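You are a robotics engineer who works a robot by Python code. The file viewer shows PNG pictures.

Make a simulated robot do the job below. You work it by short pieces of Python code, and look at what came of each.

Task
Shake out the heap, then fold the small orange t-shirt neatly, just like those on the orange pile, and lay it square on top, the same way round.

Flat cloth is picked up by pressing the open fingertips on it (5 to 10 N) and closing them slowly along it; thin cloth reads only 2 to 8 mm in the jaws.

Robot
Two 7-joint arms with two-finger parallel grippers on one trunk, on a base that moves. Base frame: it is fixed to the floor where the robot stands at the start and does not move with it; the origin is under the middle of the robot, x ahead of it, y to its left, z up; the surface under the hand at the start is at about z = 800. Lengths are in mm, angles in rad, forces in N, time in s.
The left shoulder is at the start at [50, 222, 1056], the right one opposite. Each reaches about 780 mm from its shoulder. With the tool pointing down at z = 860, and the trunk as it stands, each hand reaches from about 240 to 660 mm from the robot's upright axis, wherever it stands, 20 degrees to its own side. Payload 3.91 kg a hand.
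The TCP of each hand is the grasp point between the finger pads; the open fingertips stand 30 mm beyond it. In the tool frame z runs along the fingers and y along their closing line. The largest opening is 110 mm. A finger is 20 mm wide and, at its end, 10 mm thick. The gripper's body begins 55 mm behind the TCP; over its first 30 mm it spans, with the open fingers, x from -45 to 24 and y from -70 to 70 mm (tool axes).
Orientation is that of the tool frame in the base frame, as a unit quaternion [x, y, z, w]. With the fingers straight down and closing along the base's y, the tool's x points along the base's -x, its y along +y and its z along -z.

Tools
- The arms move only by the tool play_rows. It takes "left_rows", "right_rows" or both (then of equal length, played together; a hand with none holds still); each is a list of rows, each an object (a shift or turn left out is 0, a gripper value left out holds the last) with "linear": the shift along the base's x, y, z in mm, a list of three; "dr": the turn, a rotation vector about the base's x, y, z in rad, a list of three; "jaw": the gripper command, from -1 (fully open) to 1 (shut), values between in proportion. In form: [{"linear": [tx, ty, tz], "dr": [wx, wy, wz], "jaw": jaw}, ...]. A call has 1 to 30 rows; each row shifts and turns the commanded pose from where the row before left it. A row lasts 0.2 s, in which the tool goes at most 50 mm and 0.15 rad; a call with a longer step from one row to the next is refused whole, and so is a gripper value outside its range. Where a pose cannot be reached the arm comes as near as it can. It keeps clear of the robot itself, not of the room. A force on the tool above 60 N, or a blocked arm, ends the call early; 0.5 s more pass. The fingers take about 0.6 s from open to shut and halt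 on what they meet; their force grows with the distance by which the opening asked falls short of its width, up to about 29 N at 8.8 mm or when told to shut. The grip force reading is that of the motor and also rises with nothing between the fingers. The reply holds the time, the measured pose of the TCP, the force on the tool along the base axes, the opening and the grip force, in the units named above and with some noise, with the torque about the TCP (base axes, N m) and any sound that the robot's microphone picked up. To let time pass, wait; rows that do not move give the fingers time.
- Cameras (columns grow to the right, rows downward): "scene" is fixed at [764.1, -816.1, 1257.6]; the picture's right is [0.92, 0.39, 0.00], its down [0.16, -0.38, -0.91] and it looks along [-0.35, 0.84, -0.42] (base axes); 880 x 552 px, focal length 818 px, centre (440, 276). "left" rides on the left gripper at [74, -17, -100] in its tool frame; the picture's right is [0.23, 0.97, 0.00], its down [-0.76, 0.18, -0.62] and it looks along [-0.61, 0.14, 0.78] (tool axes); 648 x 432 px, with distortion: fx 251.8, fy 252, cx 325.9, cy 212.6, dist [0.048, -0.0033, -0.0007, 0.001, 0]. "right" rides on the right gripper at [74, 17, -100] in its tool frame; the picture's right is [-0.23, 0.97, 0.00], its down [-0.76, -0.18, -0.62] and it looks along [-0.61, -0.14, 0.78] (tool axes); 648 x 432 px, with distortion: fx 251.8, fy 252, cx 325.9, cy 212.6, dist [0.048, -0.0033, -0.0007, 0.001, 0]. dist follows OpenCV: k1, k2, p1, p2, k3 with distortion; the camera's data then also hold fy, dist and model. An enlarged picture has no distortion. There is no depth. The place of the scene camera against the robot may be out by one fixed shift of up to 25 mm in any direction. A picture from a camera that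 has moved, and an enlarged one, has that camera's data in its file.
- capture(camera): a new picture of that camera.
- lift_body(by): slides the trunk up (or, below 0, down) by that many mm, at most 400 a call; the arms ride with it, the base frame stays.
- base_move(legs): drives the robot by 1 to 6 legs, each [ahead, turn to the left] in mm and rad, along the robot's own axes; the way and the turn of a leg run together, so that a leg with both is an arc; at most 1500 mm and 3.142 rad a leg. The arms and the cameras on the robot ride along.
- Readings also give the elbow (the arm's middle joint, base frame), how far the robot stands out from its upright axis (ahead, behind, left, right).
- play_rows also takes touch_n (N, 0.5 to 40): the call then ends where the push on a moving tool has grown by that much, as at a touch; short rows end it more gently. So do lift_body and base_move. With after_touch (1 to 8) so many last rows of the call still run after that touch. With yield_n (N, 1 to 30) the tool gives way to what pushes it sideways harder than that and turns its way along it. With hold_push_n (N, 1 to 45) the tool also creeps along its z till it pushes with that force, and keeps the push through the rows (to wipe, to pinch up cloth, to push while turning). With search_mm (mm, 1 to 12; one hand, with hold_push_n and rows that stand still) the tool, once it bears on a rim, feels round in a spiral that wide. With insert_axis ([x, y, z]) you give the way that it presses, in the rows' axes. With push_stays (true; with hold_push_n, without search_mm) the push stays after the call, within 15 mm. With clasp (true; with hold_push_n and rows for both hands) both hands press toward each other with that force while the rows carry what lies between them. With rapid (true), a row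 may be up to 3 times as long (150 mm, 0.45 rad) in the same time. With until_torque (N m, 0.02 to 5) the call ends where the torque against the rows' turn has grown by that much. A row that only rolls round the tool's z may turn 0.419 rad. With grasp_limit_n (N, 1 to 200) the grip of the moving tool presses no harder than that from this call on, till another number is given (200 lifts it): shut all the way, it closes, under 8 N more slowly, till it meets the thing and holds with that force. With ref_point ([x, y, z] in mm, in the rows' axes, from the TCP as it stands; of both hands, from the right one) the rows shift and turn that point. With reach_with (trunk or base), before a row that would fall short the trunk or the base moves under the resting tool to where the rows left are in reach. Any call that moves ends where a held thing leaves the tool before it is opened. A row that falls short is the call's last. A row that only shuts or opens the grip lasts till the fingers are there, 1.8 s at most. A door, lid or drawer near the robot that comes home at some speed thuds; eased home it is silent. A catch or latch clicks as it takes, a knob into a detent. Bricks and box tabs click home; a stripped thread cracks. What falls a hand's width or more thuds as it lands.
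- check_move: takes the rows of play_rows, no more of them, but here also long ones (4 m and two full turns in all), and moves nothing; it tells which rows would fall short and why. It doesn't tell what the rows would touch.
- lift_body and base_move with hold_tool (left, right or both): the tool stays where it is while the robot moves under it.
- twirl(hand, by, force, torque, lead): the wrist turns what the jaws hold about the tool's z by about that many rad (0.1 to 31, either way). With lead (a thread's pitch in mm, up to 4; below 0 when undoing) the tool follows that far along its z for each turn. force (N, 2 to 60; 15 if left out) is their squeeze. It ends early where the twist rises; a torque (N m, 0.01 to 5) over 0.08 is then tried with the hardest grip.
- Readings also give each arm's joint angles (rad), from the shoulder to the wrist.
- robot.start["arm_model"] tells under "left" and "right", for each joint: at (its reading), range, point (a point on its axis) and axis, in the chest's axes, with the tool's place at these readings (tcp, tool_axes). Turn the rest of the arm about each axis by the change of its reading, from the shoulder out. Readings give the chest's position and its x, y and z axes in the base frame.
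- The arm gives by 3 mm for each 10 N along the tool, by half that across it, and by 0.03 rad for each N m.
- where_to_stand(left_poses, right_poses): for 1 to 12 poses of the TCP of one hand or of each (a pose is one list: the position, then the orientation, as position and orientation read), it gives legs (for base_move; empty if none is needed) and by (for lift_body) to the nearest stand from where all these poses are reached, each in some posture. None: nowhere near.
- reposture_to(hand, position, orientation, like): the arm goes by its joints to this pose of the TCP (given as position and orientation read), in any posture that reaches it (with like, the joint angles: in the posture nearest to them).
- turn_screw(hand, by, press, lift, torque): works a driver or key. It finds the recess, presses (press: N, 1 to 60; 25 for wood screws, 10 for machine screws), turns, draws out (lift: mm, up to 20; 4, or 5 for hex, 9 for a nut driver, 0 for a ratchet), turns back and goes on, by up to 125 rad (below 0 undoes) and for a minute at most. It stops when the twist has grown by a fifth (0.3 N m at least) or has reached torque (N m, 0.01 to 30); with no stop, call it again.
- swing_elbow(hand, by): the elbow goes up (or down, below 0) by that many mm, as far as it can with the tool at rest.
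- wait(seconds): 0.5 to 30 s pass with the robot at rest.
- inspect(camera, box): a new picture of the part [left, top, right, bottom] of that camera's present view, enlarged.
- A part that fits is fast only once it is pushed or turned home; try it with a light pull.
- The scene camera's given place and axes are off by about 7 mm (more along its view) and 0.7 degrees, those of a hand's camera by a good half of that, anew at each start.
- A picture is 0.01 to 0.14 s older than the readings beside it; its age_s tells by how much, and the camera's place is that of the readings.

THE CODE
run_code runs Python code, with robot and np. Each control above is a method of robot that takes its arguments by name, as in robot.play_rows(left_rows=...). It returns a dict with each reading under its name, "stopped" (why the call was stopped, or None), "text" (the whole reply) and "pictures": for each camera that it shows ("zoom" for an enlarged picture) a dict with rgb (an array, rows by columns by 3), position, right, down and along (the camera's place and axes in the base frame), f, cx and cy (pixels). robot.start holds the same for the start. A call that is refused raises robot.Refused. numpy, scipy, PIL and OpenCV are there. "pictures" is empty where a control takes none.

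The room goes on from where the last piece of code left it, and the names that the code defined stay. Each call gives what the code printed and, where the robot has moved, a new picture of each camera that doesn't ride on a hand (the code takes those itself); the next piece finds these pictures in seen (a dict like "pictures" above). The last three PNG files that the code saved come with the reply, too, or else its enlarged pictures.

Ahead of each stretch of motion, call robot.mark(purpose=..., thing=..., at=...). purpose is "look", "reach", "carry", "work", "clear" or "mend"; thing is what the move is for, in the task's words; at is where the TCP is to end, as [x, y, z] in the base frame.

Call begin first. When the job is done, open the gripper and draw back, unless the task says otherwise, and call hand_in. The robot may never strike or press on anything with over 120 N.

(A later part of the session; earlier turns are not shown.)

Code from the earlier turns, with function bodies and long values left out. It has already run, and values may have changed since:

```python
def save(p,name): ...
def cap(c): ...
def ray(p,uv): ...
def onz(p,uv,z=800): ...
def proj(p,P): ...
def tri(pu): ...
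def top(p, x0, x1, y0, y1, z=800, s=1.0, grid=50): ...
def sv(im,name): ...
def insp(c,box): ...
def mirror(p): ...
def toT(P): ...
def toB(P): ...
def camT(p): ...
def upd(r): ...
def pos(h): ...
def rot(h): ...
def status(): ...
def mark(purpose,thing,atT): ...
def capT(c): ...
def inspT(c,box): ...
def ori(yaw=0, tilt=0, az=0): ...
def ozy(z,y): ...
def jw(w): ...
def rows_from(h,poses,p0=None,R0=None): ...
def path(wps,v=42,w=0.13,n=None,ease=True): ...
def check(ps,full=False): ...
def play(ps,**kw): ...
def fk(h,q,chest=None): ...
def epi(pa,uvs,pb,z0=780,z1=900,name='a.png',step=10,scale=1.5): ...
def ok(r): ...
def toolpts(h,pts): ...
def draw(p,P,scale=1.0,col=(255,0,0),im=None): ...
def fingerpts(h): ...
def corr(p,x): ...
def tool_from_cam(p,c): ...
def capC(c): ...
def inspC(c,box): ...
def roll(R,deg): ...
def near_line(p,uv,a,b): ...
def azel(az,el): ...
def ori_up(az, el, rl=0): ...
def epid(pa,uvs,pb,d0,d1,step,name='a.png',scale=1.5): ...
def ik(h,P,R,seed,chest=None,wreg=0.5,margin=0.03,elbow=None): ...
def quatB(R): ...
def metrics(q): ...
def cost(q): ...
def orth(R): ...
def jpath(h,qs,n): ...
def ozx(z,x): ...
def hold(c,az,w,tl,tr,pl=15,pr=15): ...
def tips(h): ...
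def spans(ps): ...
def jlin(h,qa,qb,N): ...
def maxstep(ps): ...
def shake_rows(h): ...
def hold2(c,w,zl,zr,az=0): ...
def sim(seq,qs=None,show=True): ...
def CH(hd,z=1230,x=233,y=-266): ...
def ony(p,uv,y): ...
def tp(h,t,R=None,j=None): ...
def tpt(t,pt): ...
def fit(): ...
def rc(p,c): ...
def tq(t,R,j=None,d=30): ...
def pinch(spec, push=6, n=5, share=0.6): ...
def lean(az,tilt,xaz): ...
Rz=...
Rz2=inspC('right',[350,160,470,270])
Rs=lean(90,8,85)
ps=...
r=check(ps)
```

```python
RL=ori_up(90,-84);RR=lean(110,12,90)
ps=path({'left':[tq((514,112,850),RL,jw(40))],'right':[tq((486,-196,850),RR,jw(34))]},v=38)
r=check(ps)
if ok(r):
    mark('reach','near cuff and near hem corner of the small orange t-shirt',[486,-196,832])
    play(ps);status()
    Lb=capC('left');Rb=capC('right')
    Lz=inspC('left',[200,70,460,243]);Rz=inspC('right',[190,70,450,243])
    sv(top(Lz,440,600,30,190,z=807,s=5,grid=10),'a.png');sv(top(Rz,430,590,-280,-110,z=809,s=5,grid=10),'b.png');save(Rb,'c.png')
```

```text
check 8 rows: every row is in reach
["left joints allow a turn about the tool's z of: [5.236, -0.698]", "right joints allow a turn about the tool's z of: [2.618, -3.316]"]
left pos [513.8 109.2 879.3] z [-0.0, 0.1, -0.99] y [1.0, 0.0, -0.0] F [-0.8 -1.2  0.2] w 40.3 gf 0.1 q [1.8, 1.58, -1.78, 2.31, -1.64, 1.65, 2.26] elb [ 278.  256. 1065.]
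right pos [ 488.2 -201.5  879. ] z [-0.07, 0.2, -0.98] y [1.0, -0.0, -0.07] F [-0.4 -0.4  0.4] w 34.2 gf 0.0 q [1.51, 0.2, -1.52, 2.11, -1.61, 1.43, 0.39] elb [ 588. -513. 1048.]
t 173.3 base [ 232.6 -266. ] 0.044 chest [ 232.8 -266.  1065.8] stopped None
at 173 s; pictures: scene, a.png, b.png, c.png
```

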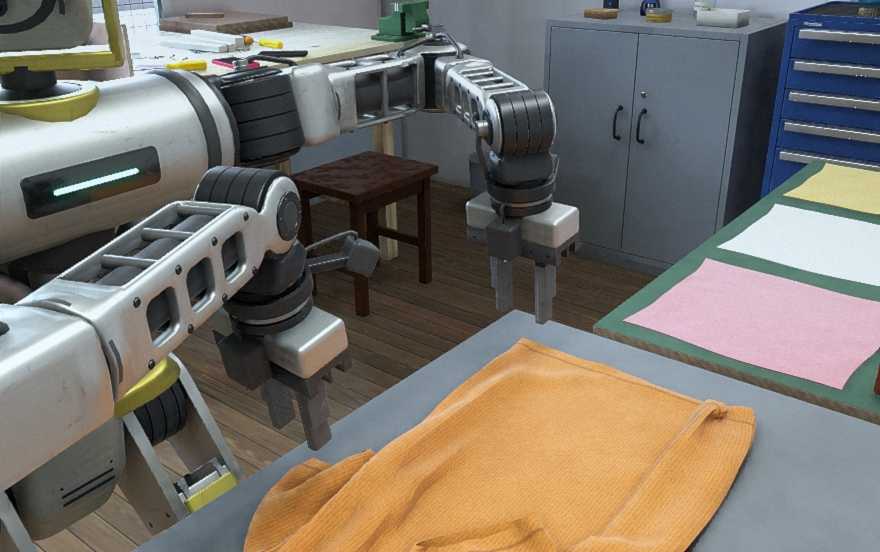

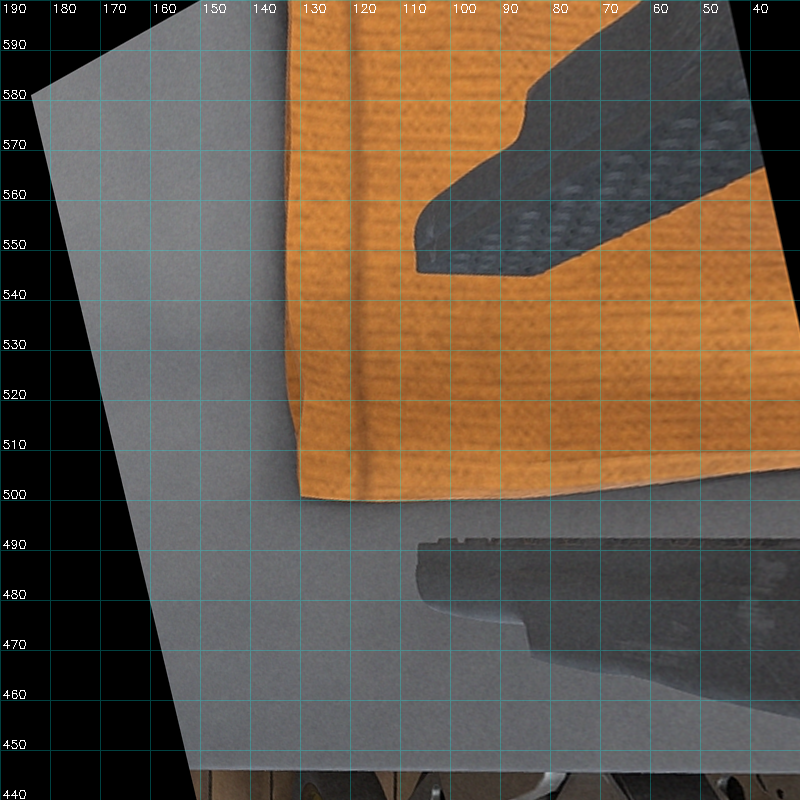

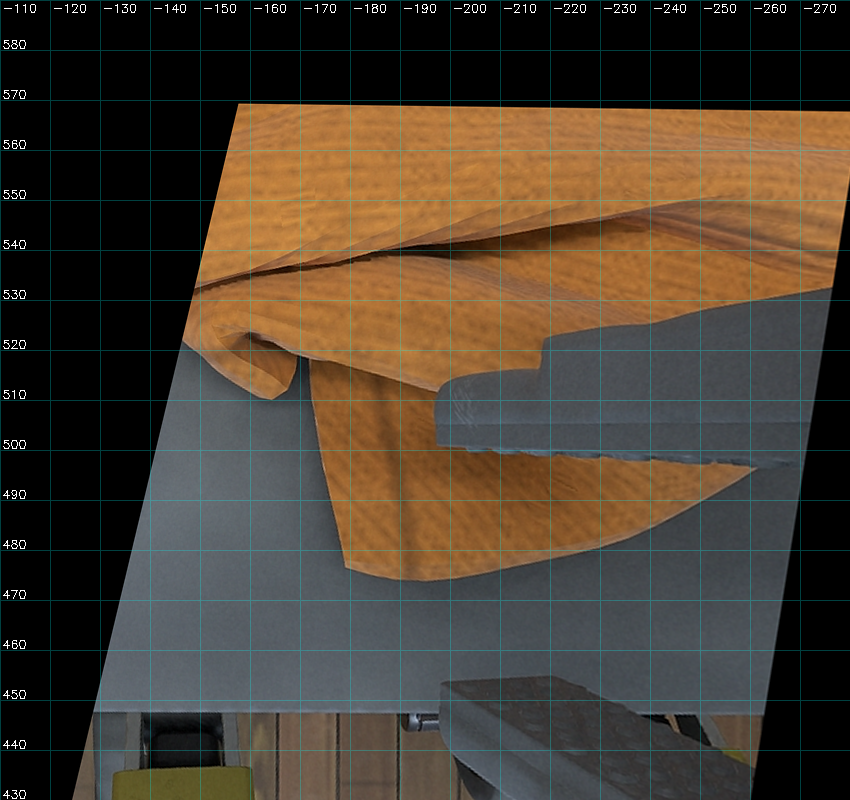

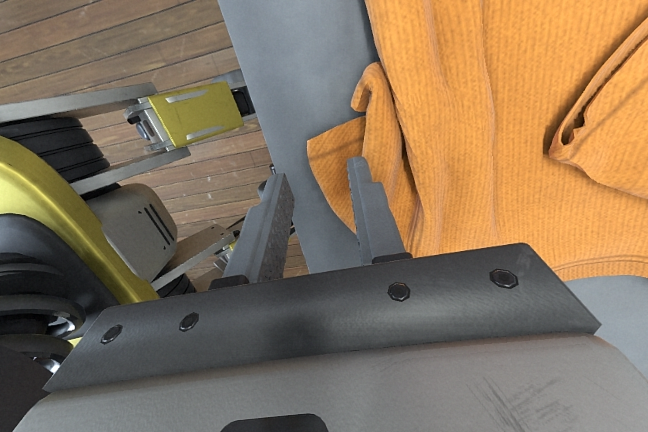

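```python
RR=lean(80,10,90)
ps=path({'left':[tq((512,114,805),RL)],'right':[tq((482,-193,805),RR)]},v=18)
r=check(ps)
if ok(r):
    play(ps)
    r=pinch({'left':RL[:,1],'right':RR[:,1]},n=4,share=0.5);status()
    save(inspC('left',[235,100,415,220]),'a.png');save(inspC('right',[225,80,435,220]),'b.png')
```

```text
check 4 rows: every row is in reach
["left joints allow a turn about the tool's z of: [5.236, -0.698]", "right joints allow a turn about the tool's z of: [2.793, -3.491]"]
["left joints allow a turn about the tool's z of: [5.236, -0.698]", "right joints allow a turn about the tool's z of: [2.793, -3.491]"]
left pos [521.1 110.4 833.1] z [0.01, 0.1, -0.99] y [1.0, 0.0, 0.01] F [-3.3 -0.1  5.1] w 2.9 gf 29.0 q [1.68, 1.55, -1.86, 2.27, -1.77, 1.49, 2.27] elb [ 287.  257. 1063.]
right pos [ 487.9 -196.6  832.5] z [0.03, 0.17, -0.99] y [1.0, -0.0, 0.03] F [-2.8 -1.5  5.6] w 4.0 gf 4.3 q [1.46, 0.14, -1.66, 2.11, -1.81, 1.4, 0.45] elb [ 588. -497. 1032.]
t 176.7 base [ 232.6 -266. ] 0.044 chest [ 232.2 -266.2 1065.8] stopped None
at 177 s; pictures: scene, a.png, b.png
```

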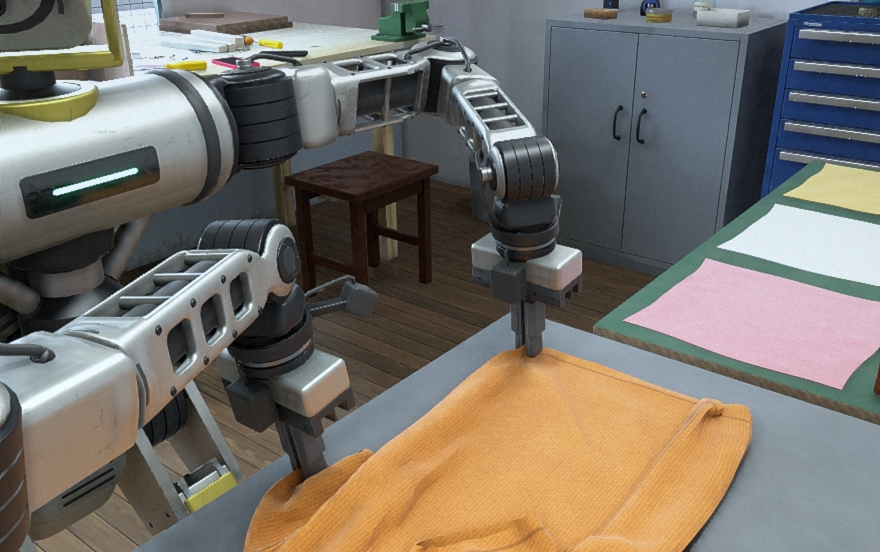

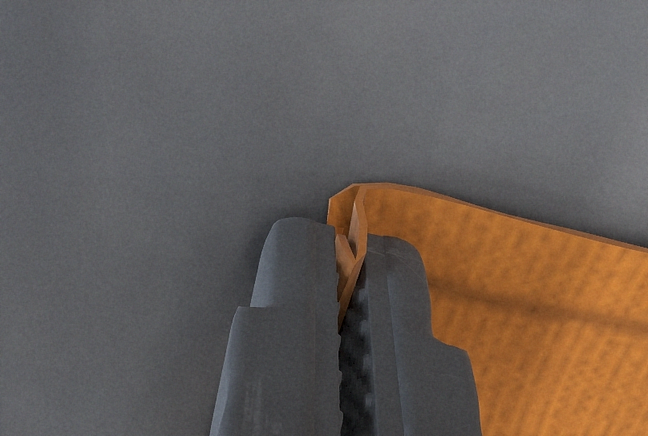

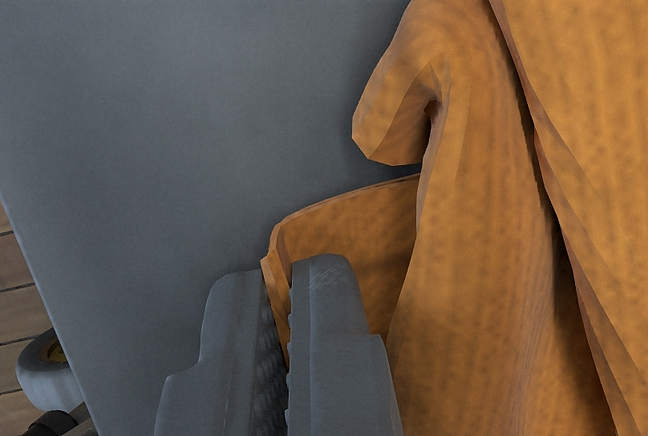

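```python
ps=path({'left':[tq((521,114,818),RL),tq((522,114,822),RL)],'right':[tq((474,-198,835),lean(120,12,98)),tq((436,-203,830),lean(150,18,112))]},v=18)
r=check(ps)
if ok(r):
    mark('work','near sleeve of the small orange t-shirt (pull it flat)',ps['right'][-1][0])
    play(ps);status()
    Rb=capC('right');Sf=capC('scene');save(Rb,'a.png')
    sv(top(Rb,400,800,-400,-60,z=810,s=2.4,grid=20),'b.png');sv(top(Sf,400,850,-300,200,z=810,s=1.8,grid=20),'c.png')
```

```text
check 5 rows: every row is in reach
["left joints allow a turn about the tool's z of: [5.236, -0.698]", "right joints allow a turn about the tool's z of: [2.967, -2.967]"]
left pos [521.9 111.4 848.9] z [-0.0, 0.11, -0.99] y [1.0, -0.01, -0.0] F [-0.6 -0.8  0. ] w 2.9 gf 29.5 q [1.7, 1.55, -1.82, 2.27, -1.72, 1.55, 2.25] elb [ 287.  257. 1064.]
right pos [ 445.6 -208.1  856.8] z [-0.27, 0.16, -0.95] y [0.91, 0.37, -0.19] F [-0.8 -1.4 -0.7] w 4.0 gf 4.5 q [1.42, 0.19, -1.55, 2.11, -1.51, 1.39, 0.01] elb [ 586. -511. 1020.]
t 178.3 base [ 232.6 -266. ] 0.044 chest [ 232.8 -266.1 1065.8] stopped None
at 178 s; pictures: scene, a.png, b.png, c.png
```

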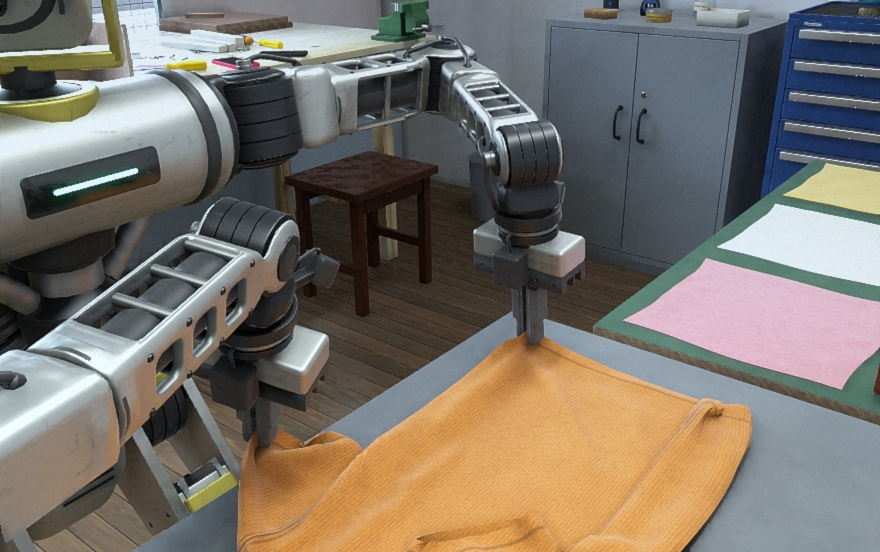

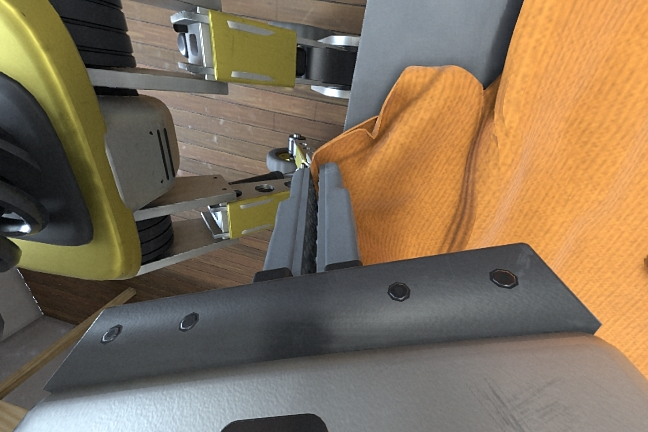

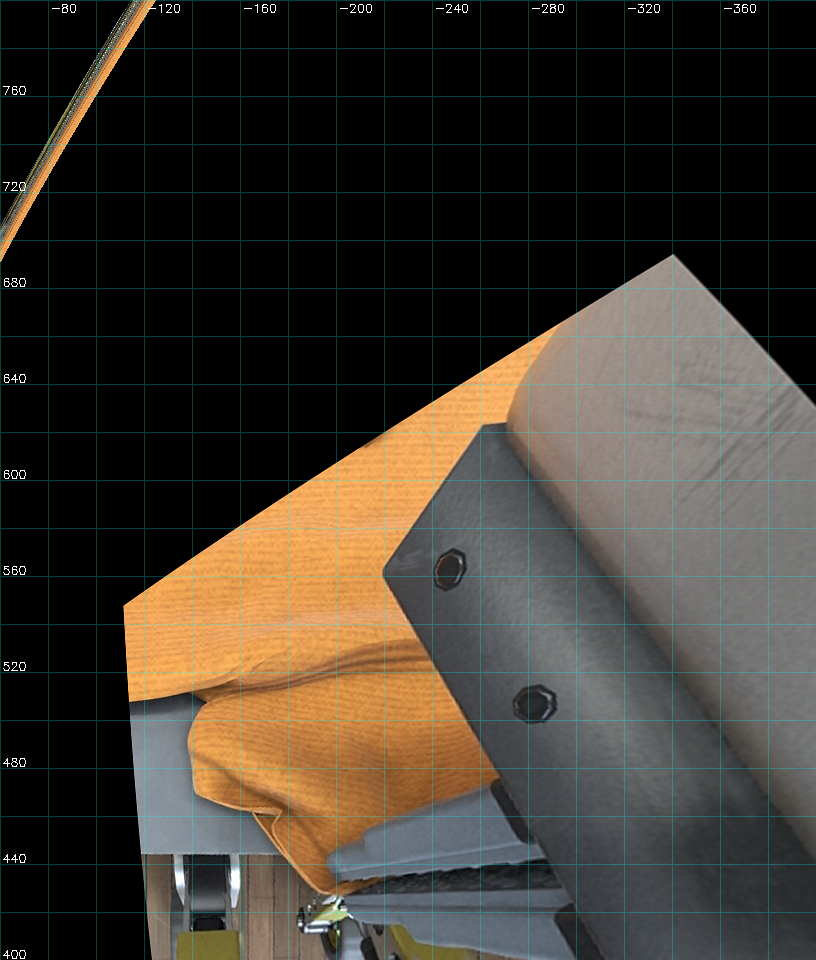

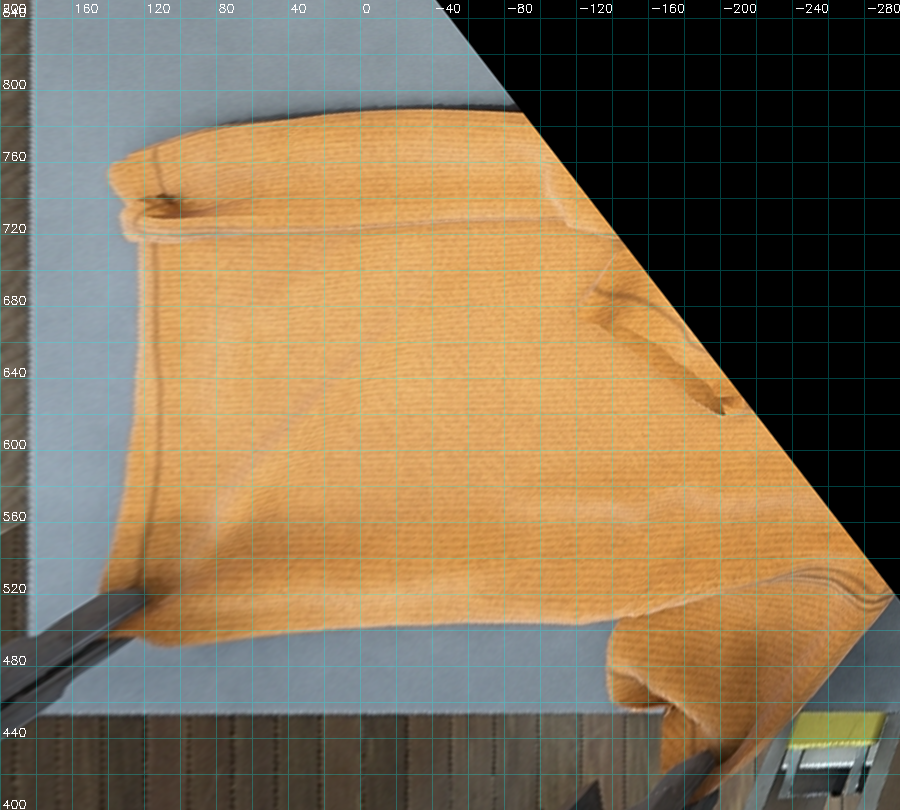

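```python
WL=[tq((533,113,838),lean(150,10,90)),tq((552,113,853),lean(170,17,90)),tq((580,113,860),lean(175,26,90)),tq((612,113,850),lean(178,36,90)),tq((634,113,824),lean(180,44,90))]
WR=[tq((470,-203,900),lean(145,16,102)),tq((525,-203,940),lean(140,17,92)),tq((590,-203,951),lean(135,19,80)),tq((675,-203,918),lean(135,24,64)),tq((724,-203,836),lean(135,28,52))]
ps=path({'left':WL,'right':WR},v=27)
r=check(ps)
if ok(r):
    mark('work','fold the near side of the small orange t-shirt',WR[-1][0])
    play(ps);status()
    Lb=capC('left');Rb=capC('right');Sf=capC('scene');save(Rb,'a.png')
    sv(top(Rb,480,830,-400,-60,z=812,s=2.4,grid=20),'b.png');sv(top(Sf,450,850,-300,200,z=812,s=1.8,grid=20),'c.png')
```

```text
check 16 rows: every row is in reach
["left joints allow a turn about the tool's z of: [4.712, -1.396]", "right joints allow a turn about the tool's z of: [3.142, -2.967]"]
left pos [655.3 112.4 845.7] z [-0.7, 0.01, -0.72] y [0.72, 0.0, -0.7] F [-0.6  0.8  0.2] w 2.9 gf 29.3 q [1.63, 0.65, -2.08, 0.92, -1.12, 2.0, 1.73] elb [ 514.  135. 1071.]
right pos [ 732.8 -212.   862.1] z [-0.33, 0.33, -0.88] y [0.69, -0.55, -0.47] F [-0.2 -0.5  1.4] w 3.6 gf 3.9 q [1.44, 0.07, -1.43, 0.87, -1.26, 1.57, -0.06] elb [ 588. -474. 1030.]
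t 182.0 base [ 232.6 -266. ] 0.044 chest [ 232.7 -266.  1065.5] stopped None
at 182 s; pictures: scene, a.png, b.png, c.png
```

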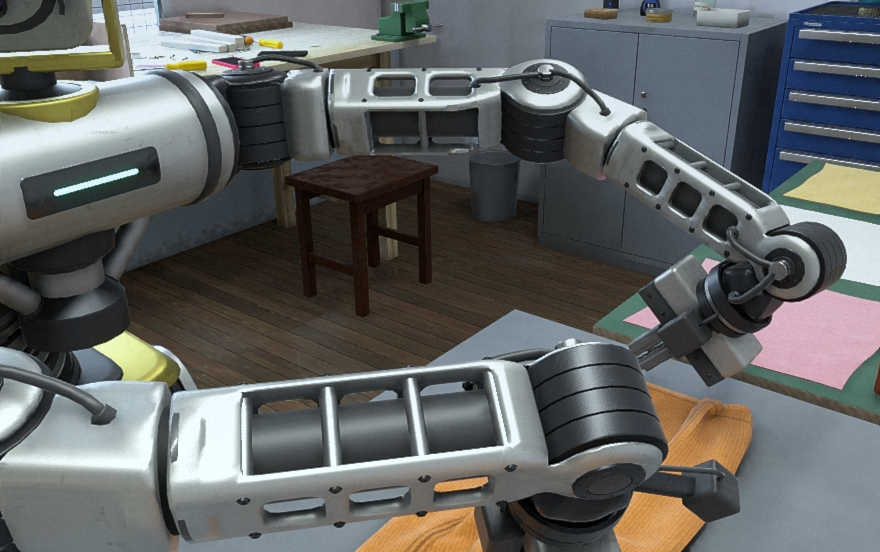

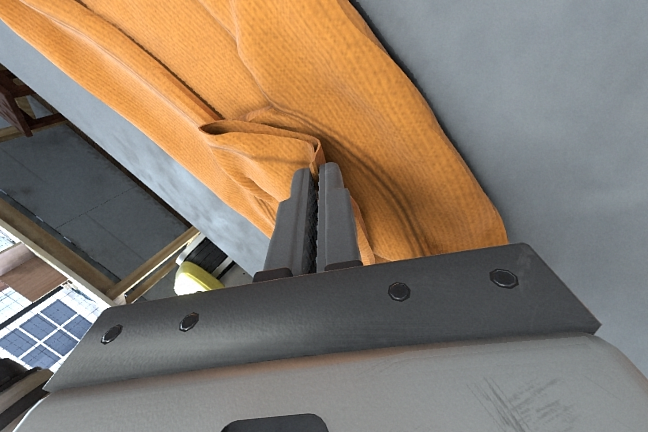

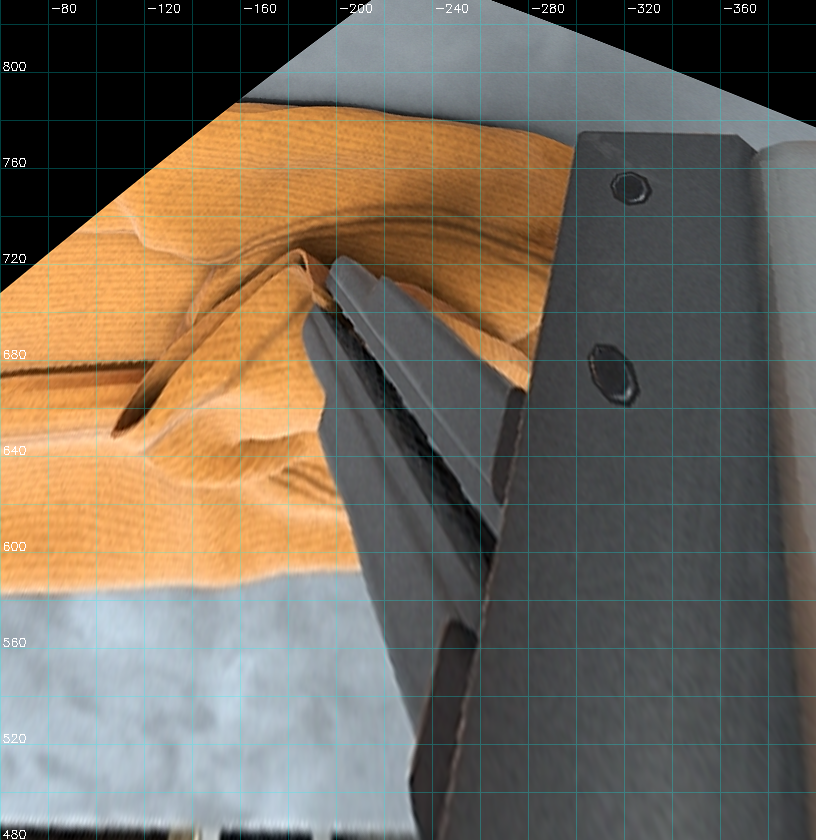

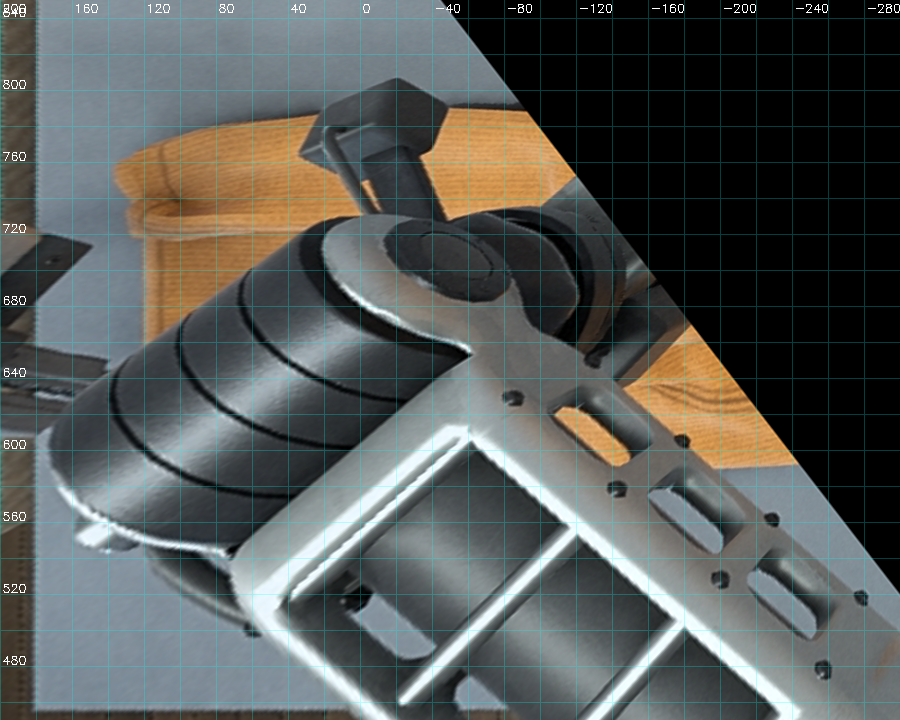

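```python
Rl=rot('left');pl=pos('left');Rr=rot('right');pr=pos('right')
pr2=pr+[0,0,-9]
mark('clear','near side of the small orange t-shirt',pr2)
uR=np.array([.7,-.7,0])
pre={'left':[(pl+[0,0,-3],Rl),(pl+[0,0,0],Rl,jw(16)),(pl+[3,0,4],Rl,jw(24)),(pl+[14,0,11],Rl,jw(24))],
     'right':[(pr2,Rr),(pr2+[0,0,2],Rr,jw(16)),(pr2+[0,0,4]+2*uR,Rr,jw(24)),(pr2+[0,0,12]+10*uR,Rr,jw(24))]}
play(pre)
ps=path({'left':[(pl+[40,0,45],Rl,jw(30)),([690,20,1010],ori_up(90,-86),jw(40))],'right':[(pr2+[16,-16,50],Rr,jw(30)),([700,-270,1010],lean(90,8,70),jw(40))]},v=38)
r=check(ps)
if ok(r):
    mark('reach','shoulders of the small orange t-shirt',[700,-270,1010])
    play(ps);status()
    Lb=capC('left');Rb=capC('right');Sf=capC('scene')
    Rz=inspC('right',[150,0,510,240]);Lz=inspC('left',[150,0,510,240]);save(Rz,'a.png')
    sv(top(Rz,520,840,-400,-100,z=812,s=2.8,grid=20),'b.png');sv(top(Lz,520,840,-180,170,z=812,s=2.6,grid=20),'c.png')
```

```text
["left joints allow a turn about the tool's z of: [4.538, -1.396]", "right joints allow a turn about the tool's z of: [3.142, -2.793]"]
check 9 rows: every row is in reach
["left joints allow a turn about the tool's z of: [5.236, -0.873]", "right joints allow a turn about the tool's z of: [3.491, -2.967]"]
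left pos [ 689.7   20.  1009.6] z [-0.0, 0.07, -1.0] y [1.0, -0.0, -0.0] F [-1.5 -0.2 -0.3] w 40.0 gf 0.1 q [2.29, 0.76, -2.18, 1.58, -1.12, 1.55, 2.18] elb [ 444.  158. 1208.]
right pos [ 700.  -270.6 1009.9] z [0.0, 0.14, -0.99] y [0.94, -0.34, -0.04] F [-0.3 -1.2  0.4] w 40.0 gf 0.0 q [1.77, 0.32, -1.42, 1.44, -1.36, 1.67, -0.03] elb [ 577. -549. 1127.]
t 185.7 base [ 232.6 -266. ] 0.044 chest [ 232.9 -266.  1066.1] stopped None
at 186 s; pictures: scene, a.png, b.png, c.png
```

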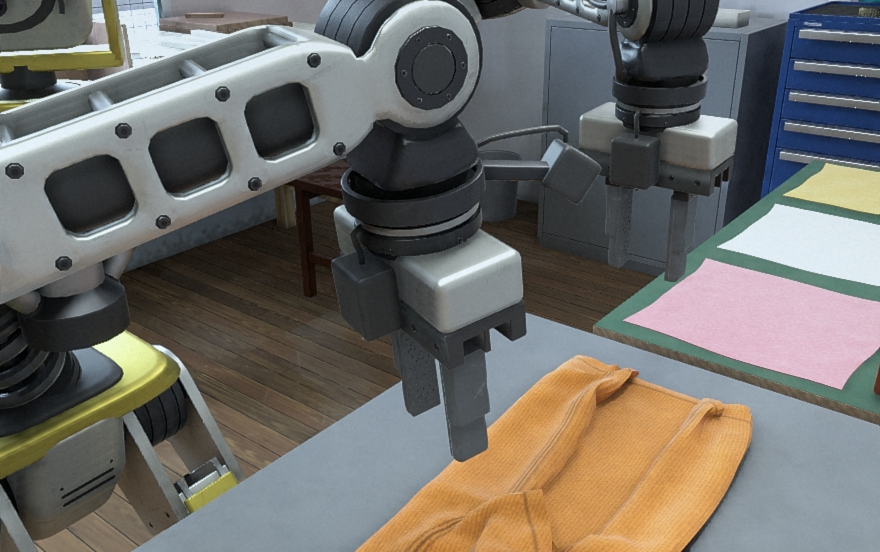

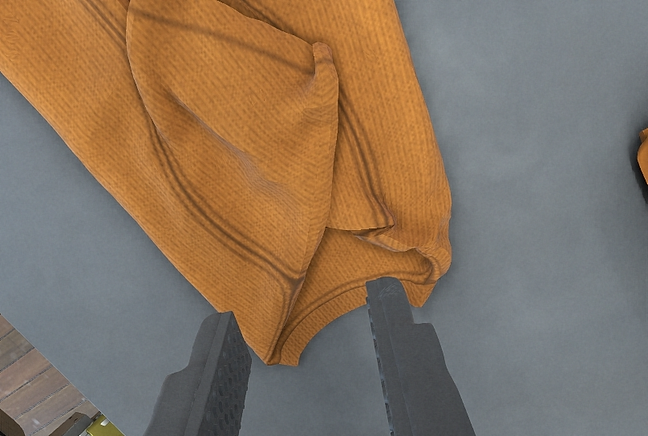

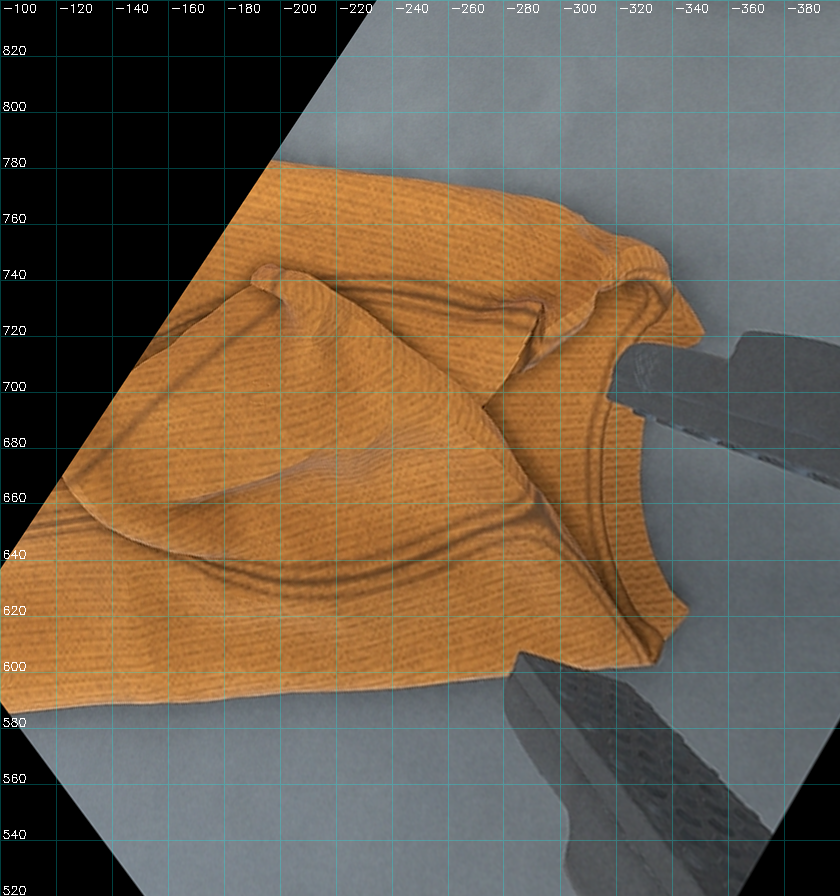

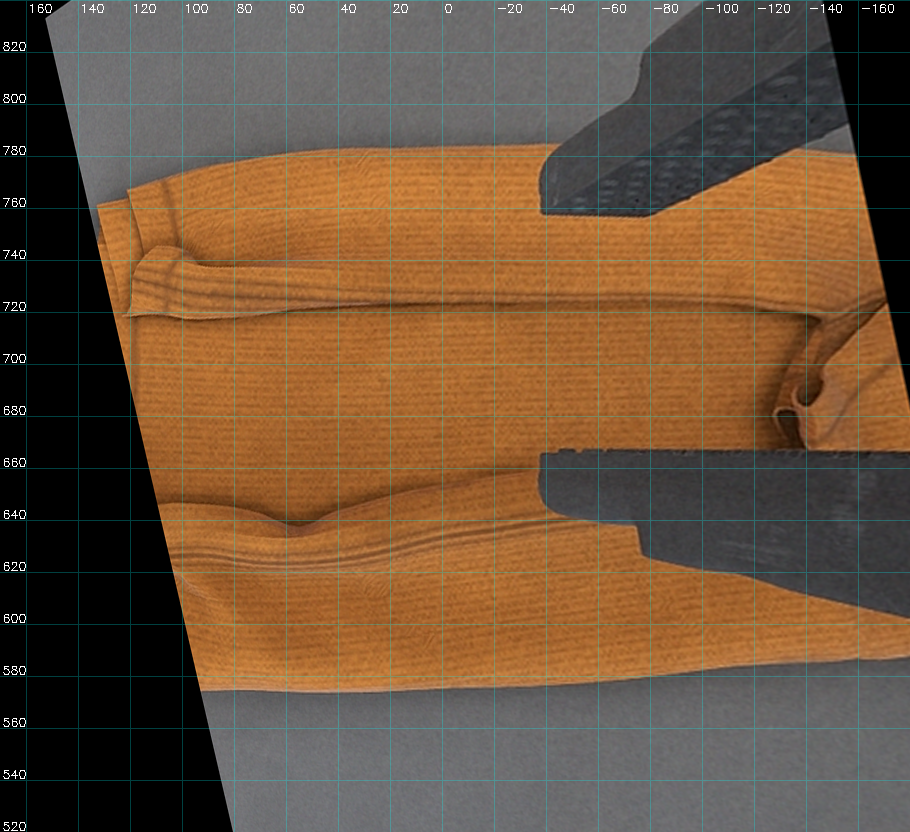

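```python
status()
Sz=inspC('scene',[520,330,780,493]);save(Sz,'a.png')
Rz3=inspC('right',[255,110,425,225]);save(Rz3,'b.png')
print('shoulder T',onz(Rz,(297,280),815),onz(Rz,(297,280),825))
print('edge',onz(Rz,[(305,272),(285,330),(275,362),(320,235)],818))
```

```text
left pos [ 689.7   20.  1009.6] z [-0.0, 0.07, -1.0] y [1.0, -0.0, -0.0] F [-1.5 -0.2 -0.3] w 40.0 gf 0.1 q [2.29, 0.76, -2.18, 1.58, -1.12, 1.55, 2.18] elb [ 444.  158. 1208.]
right pos [ 700.  -270.6 1009.9] z [0.0, 0.14, -0.99] y [0.94, -0.34, -0.04] F [-0.3 -1.2  0.4] w 40.0 gf 0.0 q [1.77, 0.32, -1.42, 1.44, -1.36, 1.67, -0.03] elb [ 577. -549. 1127.]
t 185.7 base [ 232.6 -266. ] 0.044 chest [ 232.9 -266.  1066.1] stopped None
shoulder T [[ 660.3 -290.9  815. ]] [[ 663.1 -288.6  825. ]]
edge [[ 668.6 -288.5  818. ]
 [ 633.4 -315.8  818. ]
 [ 612.3 -333.   818. ]
 [ 689.8 -273.7  818. ]]
at 186 s; pictures: a.png, b.png
```

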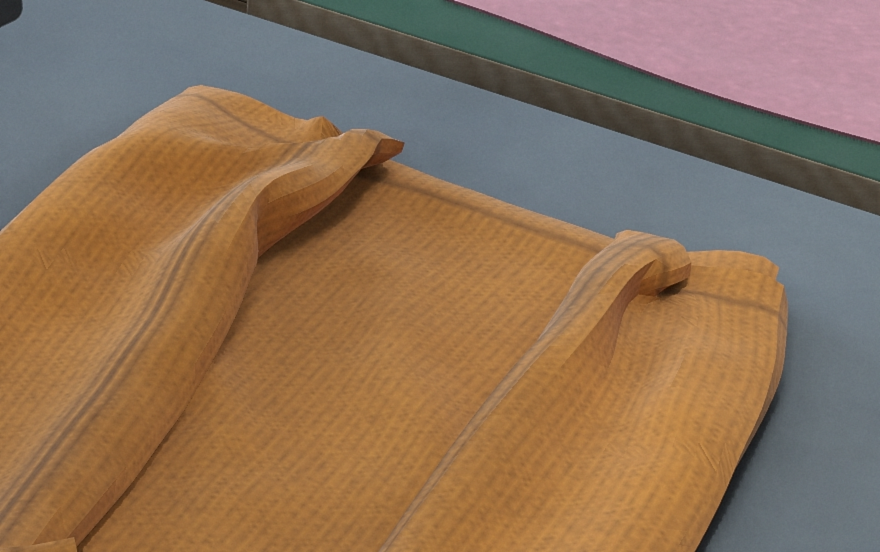

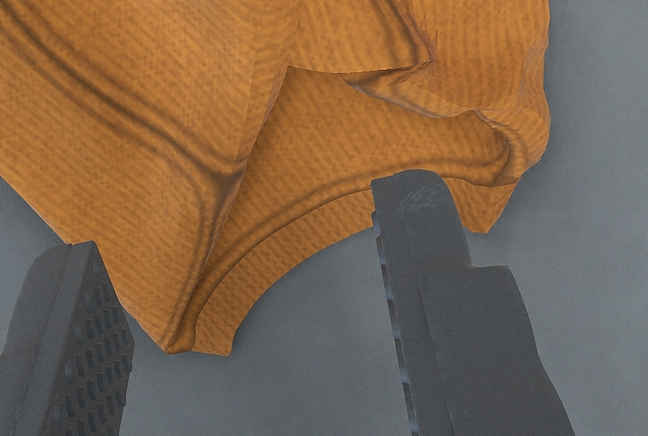

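```python
RLs=ori_up(90,-86);RRs=lean(60,4,38)
cS=np.array([660,-292,808.5])-6*RRs[:,1]*np.array([1,1,0])
print(np.round(RRs[:,1],2),cS)
WL=[tq((684,0,860),RLs,jw(88)),tq((684,15,815),RLs,jw(88)),tq((684,75,812),RLs),tq((684,125,811),RLs),tq((684,138,850),RLs)]
WR=[tq(cS+[15,8,100],lean(70,6,52),jw(34)),tq(cS+[4,2,60],RRs,jw(34)),tq(cS+[0,0,35],RRs),tq(cS+[0,0,12],RRs),tq(cS,RRs)]
ps=path({'left':WL,'right':WR},v=26)
r=check(ps)
if ok(r):
    mark('work','near shoulder and hem of the small orange t-shirt (straighten the side fold)',WR[-1][0])
    play(ps)
    p,R=pos('right'),rot('right');u=-R[:,1]
    play({'right':[(p+2*u,R,jw(24)),(p+4*u,R,jw(14)),(p+7*u,R,1),(p+7*u,R,1)]});status()
    save(inspC('right',[190,70,460,250]),'a.png');save(inspC('scene',[520,330,780,493]),'b.png')
```

```text
[ 0.6 -0.8 -0. ] [ 656.3 -287.3  808.5]
check 14 rows: every row is in reach
["left joints allow a turn about the tool's z of: [4.887, -1.047]", "right joints allow a turn about the tool's z of: [2.269, -3.665]"]
["right joints allow a turn about the tool's z of: [2.269, -3.665]"]
left pos [683.7 136.5 879.7] z [-0.0, 0.07, -1.0] y [1.0, -0.0, -0.0] F [ 0.   0.2 -0.3] w 87.5 gf 0.0 q [1.97, 1.06, -2.11, 1.57, -1.44, 1.42, 1.98] elb [ 414.  216. 1118.]
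right pos [ 650.9 -283.5  838.9] z [0.03, 0.06, -1.0] y [0.62, -0.79, -0.03] F [-0.4 -1.7  1.2] w 2.2 gf 28.8 q [1.53, 0.41, -1.65, 1.76, -1.64, 1.42, 0.74] elb [ 577. -575. 1054.]
t 189.8 base [ 232.6 -266. ] 0.044 chest [ 232.8 -266.  1065.6] stopped None
at 190 s; pictures: scene, a.png, b.png
```

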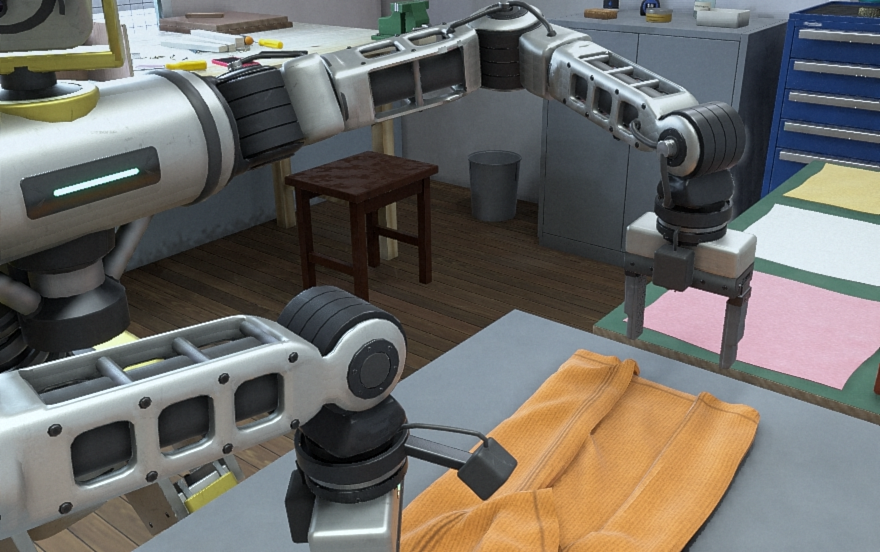

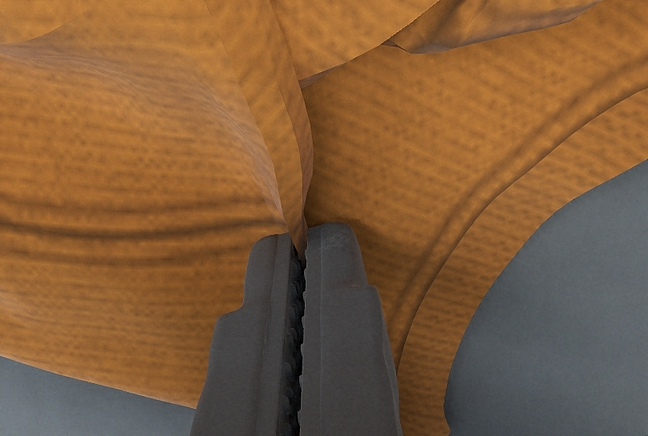

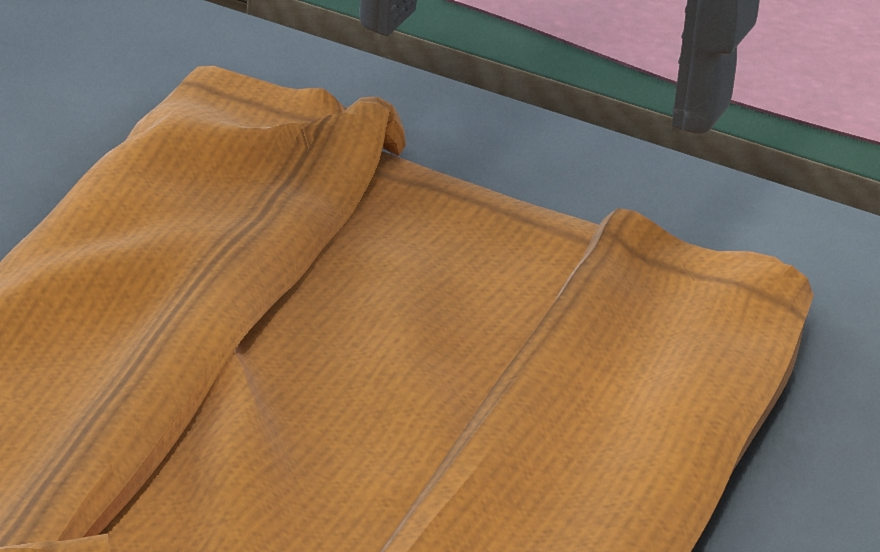

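```python
R=rot('right')
ps=path({'right':[tq((640,-284,842),R),tq((598,-290,852),R),tq((610,-290,820),R)]},v=18)
r=check(ps)
if ok(r):
    play(ps);status()
    Rb=capC('right');save(Rb,'a.png')
    sv(top(Rb,520,840,-400,-100,z=812,s=2.8,grid=20),'b.png')
```

```text
check 8 rows: every row is in reach
["right joints allow a turn about the tool's z of: [2.094, -3.84]"]
left pos [683.7 136.5 879.8] z [-0.0, 0.07, -1.0] y [1.0, -0.0, -0.0] F [-0.2  0.4 -0.1] w 87.5 gf 0.1 q [1.97, 1.06, -2.11, 1.57, -1.44, 1.42, 1.98] elb [ 414.  216. 1118.]
right pos [ 609.4 -291.1  850.1] z [0.03, 0.06, -1.0] y [0.62, -0.79, -0.03] F [ 0.6 -0.3 -0.1] w 2.2 gf 28.8 q [1.55, 0.46, -1.64, 1.95, -1.64, 1.44, 0.86] elb [ 571. -590. 1058.]
t 191.7 base [ 232.6 -266. ] 0.044 chest [ 232.8 -266.  1065.6] stopped None
at 192 s; pictures: scene, a.png, b.png
```

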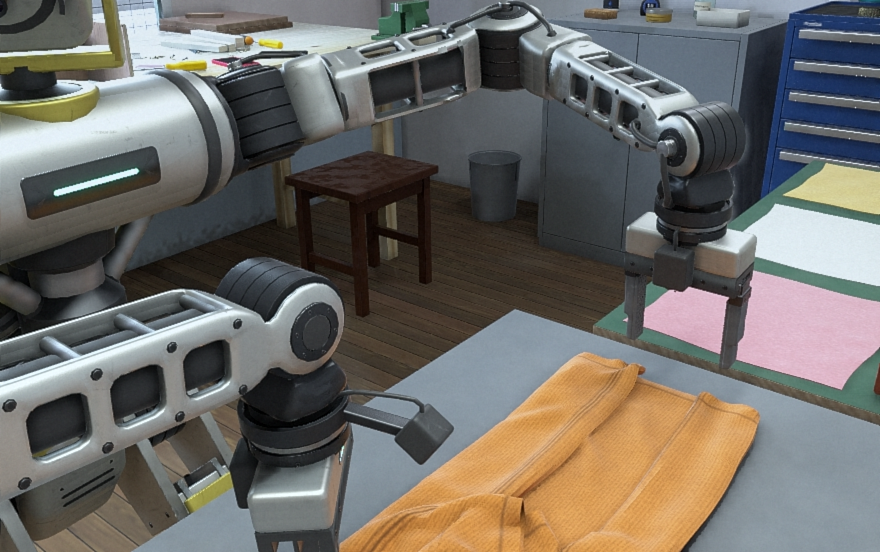

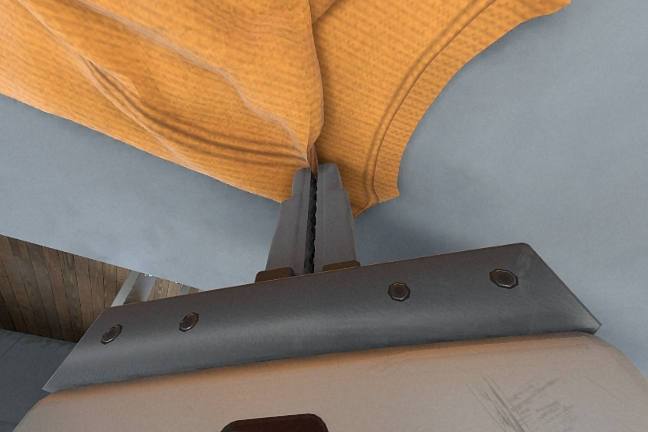

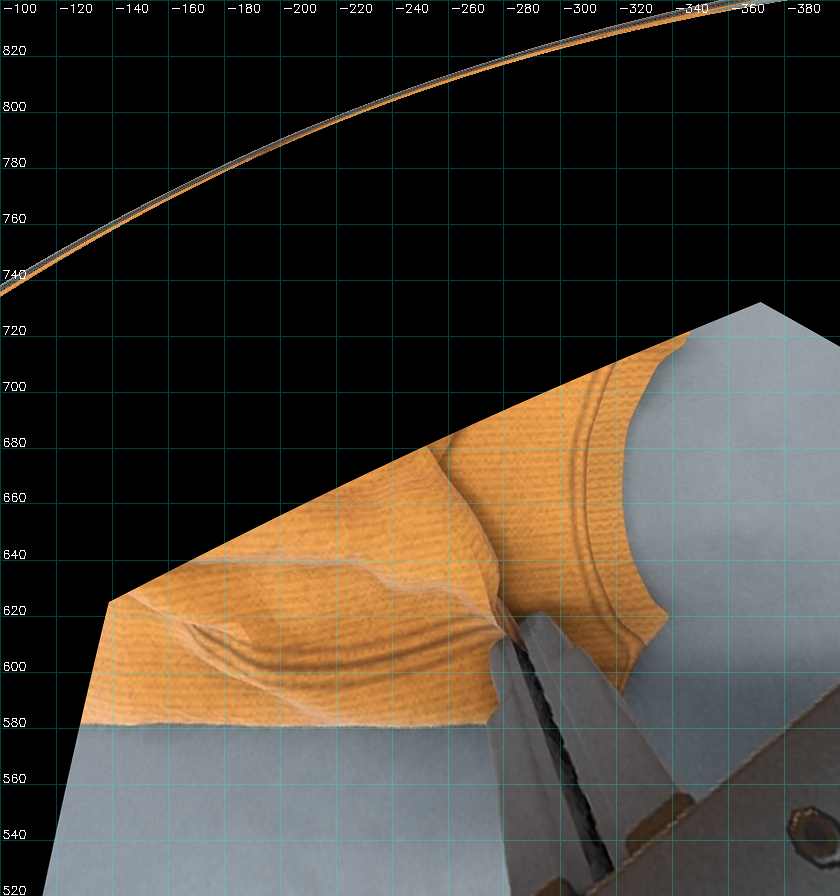

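```python
R=rot('right');p=pos('right');p2=p+[6,0,-4]
mark('clear','near flap of the small orange t-shirt',p2)
play({'right':[(p2,R),(p2,R,jw(16)),(p2+[0,0,6],R,jw(22)),(p2+[0,0,25],R,jw(22))]})
RLh=lean(0,16,0);RRh=lean(0,3,0)
ps=path({'left':[tq((640,20,900),lean(0,6,65),jw(60)),tq((590,-150,930),lean(0,12,25),jw(45)),tq((580,-305,915),RLh,jw(40))],
         'right':[tq((670,-300,900),lean(40,4,25),jw(30)),tq((745,-312,925),lean(20,3,8),jw(42)),tq((752,-315,915),RRh,jw(42))]},v=42)
r=check(ps)
if ok(r):
    mark('reach','shoulder corners of the small orange t-shirt',[597,-316,834])
    play(ps);status()
    Lb=capC('left');Rb=capC('right');Sf=capC('scene');save(Rb,'a.png')
    sv(top(Rb,520,840,-400,-100,z=812,s=2.8,grid=20),'b.png');sv(top(Lb,520,840,-400,-100,z=812,s=2.8,grid=20),'c.png')
```

```text
["right joints allow a turn about the tool's z of: [2.094, -3.84]"]
check 14 rows: every row is in reach
["left joints allow a turn about the tool's z of: [4.712, -1.222]", "right joints allow a turn about the tool's z of: [1.92, -4.014]"]
left pos [ 571.5 -305.8  944.2] z [0.28, 0.0, -0.96] y [0.01, -1.0, -0.0] F [ 0.9 -1.1  0.3] w 40.3 gf 0.1 q [2.06, 0.08, -1.76, 1.94, -1.44, 1.33, 1.79] elb [ 538.  -28. 1203.]
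right pos [ 749.9 -313.8  944.5] z [0.06, -0.01, -1.0] y [-0.0, -1.0, 0.01] F [-1.  -1.   0.8] w 42.1 gf 0.1 q [1.71, 0.33, -1.56, 1.34, -1.51, 1.63, 1.05] elb [ 580. -552. 1107.]
t 196.4 base [ 232.6 -266. ] 0.044 chest [ 232.8 -265.9 1066.9] stopped None
at 196 s; pictures: scene, a.png, b.png, c.png
```

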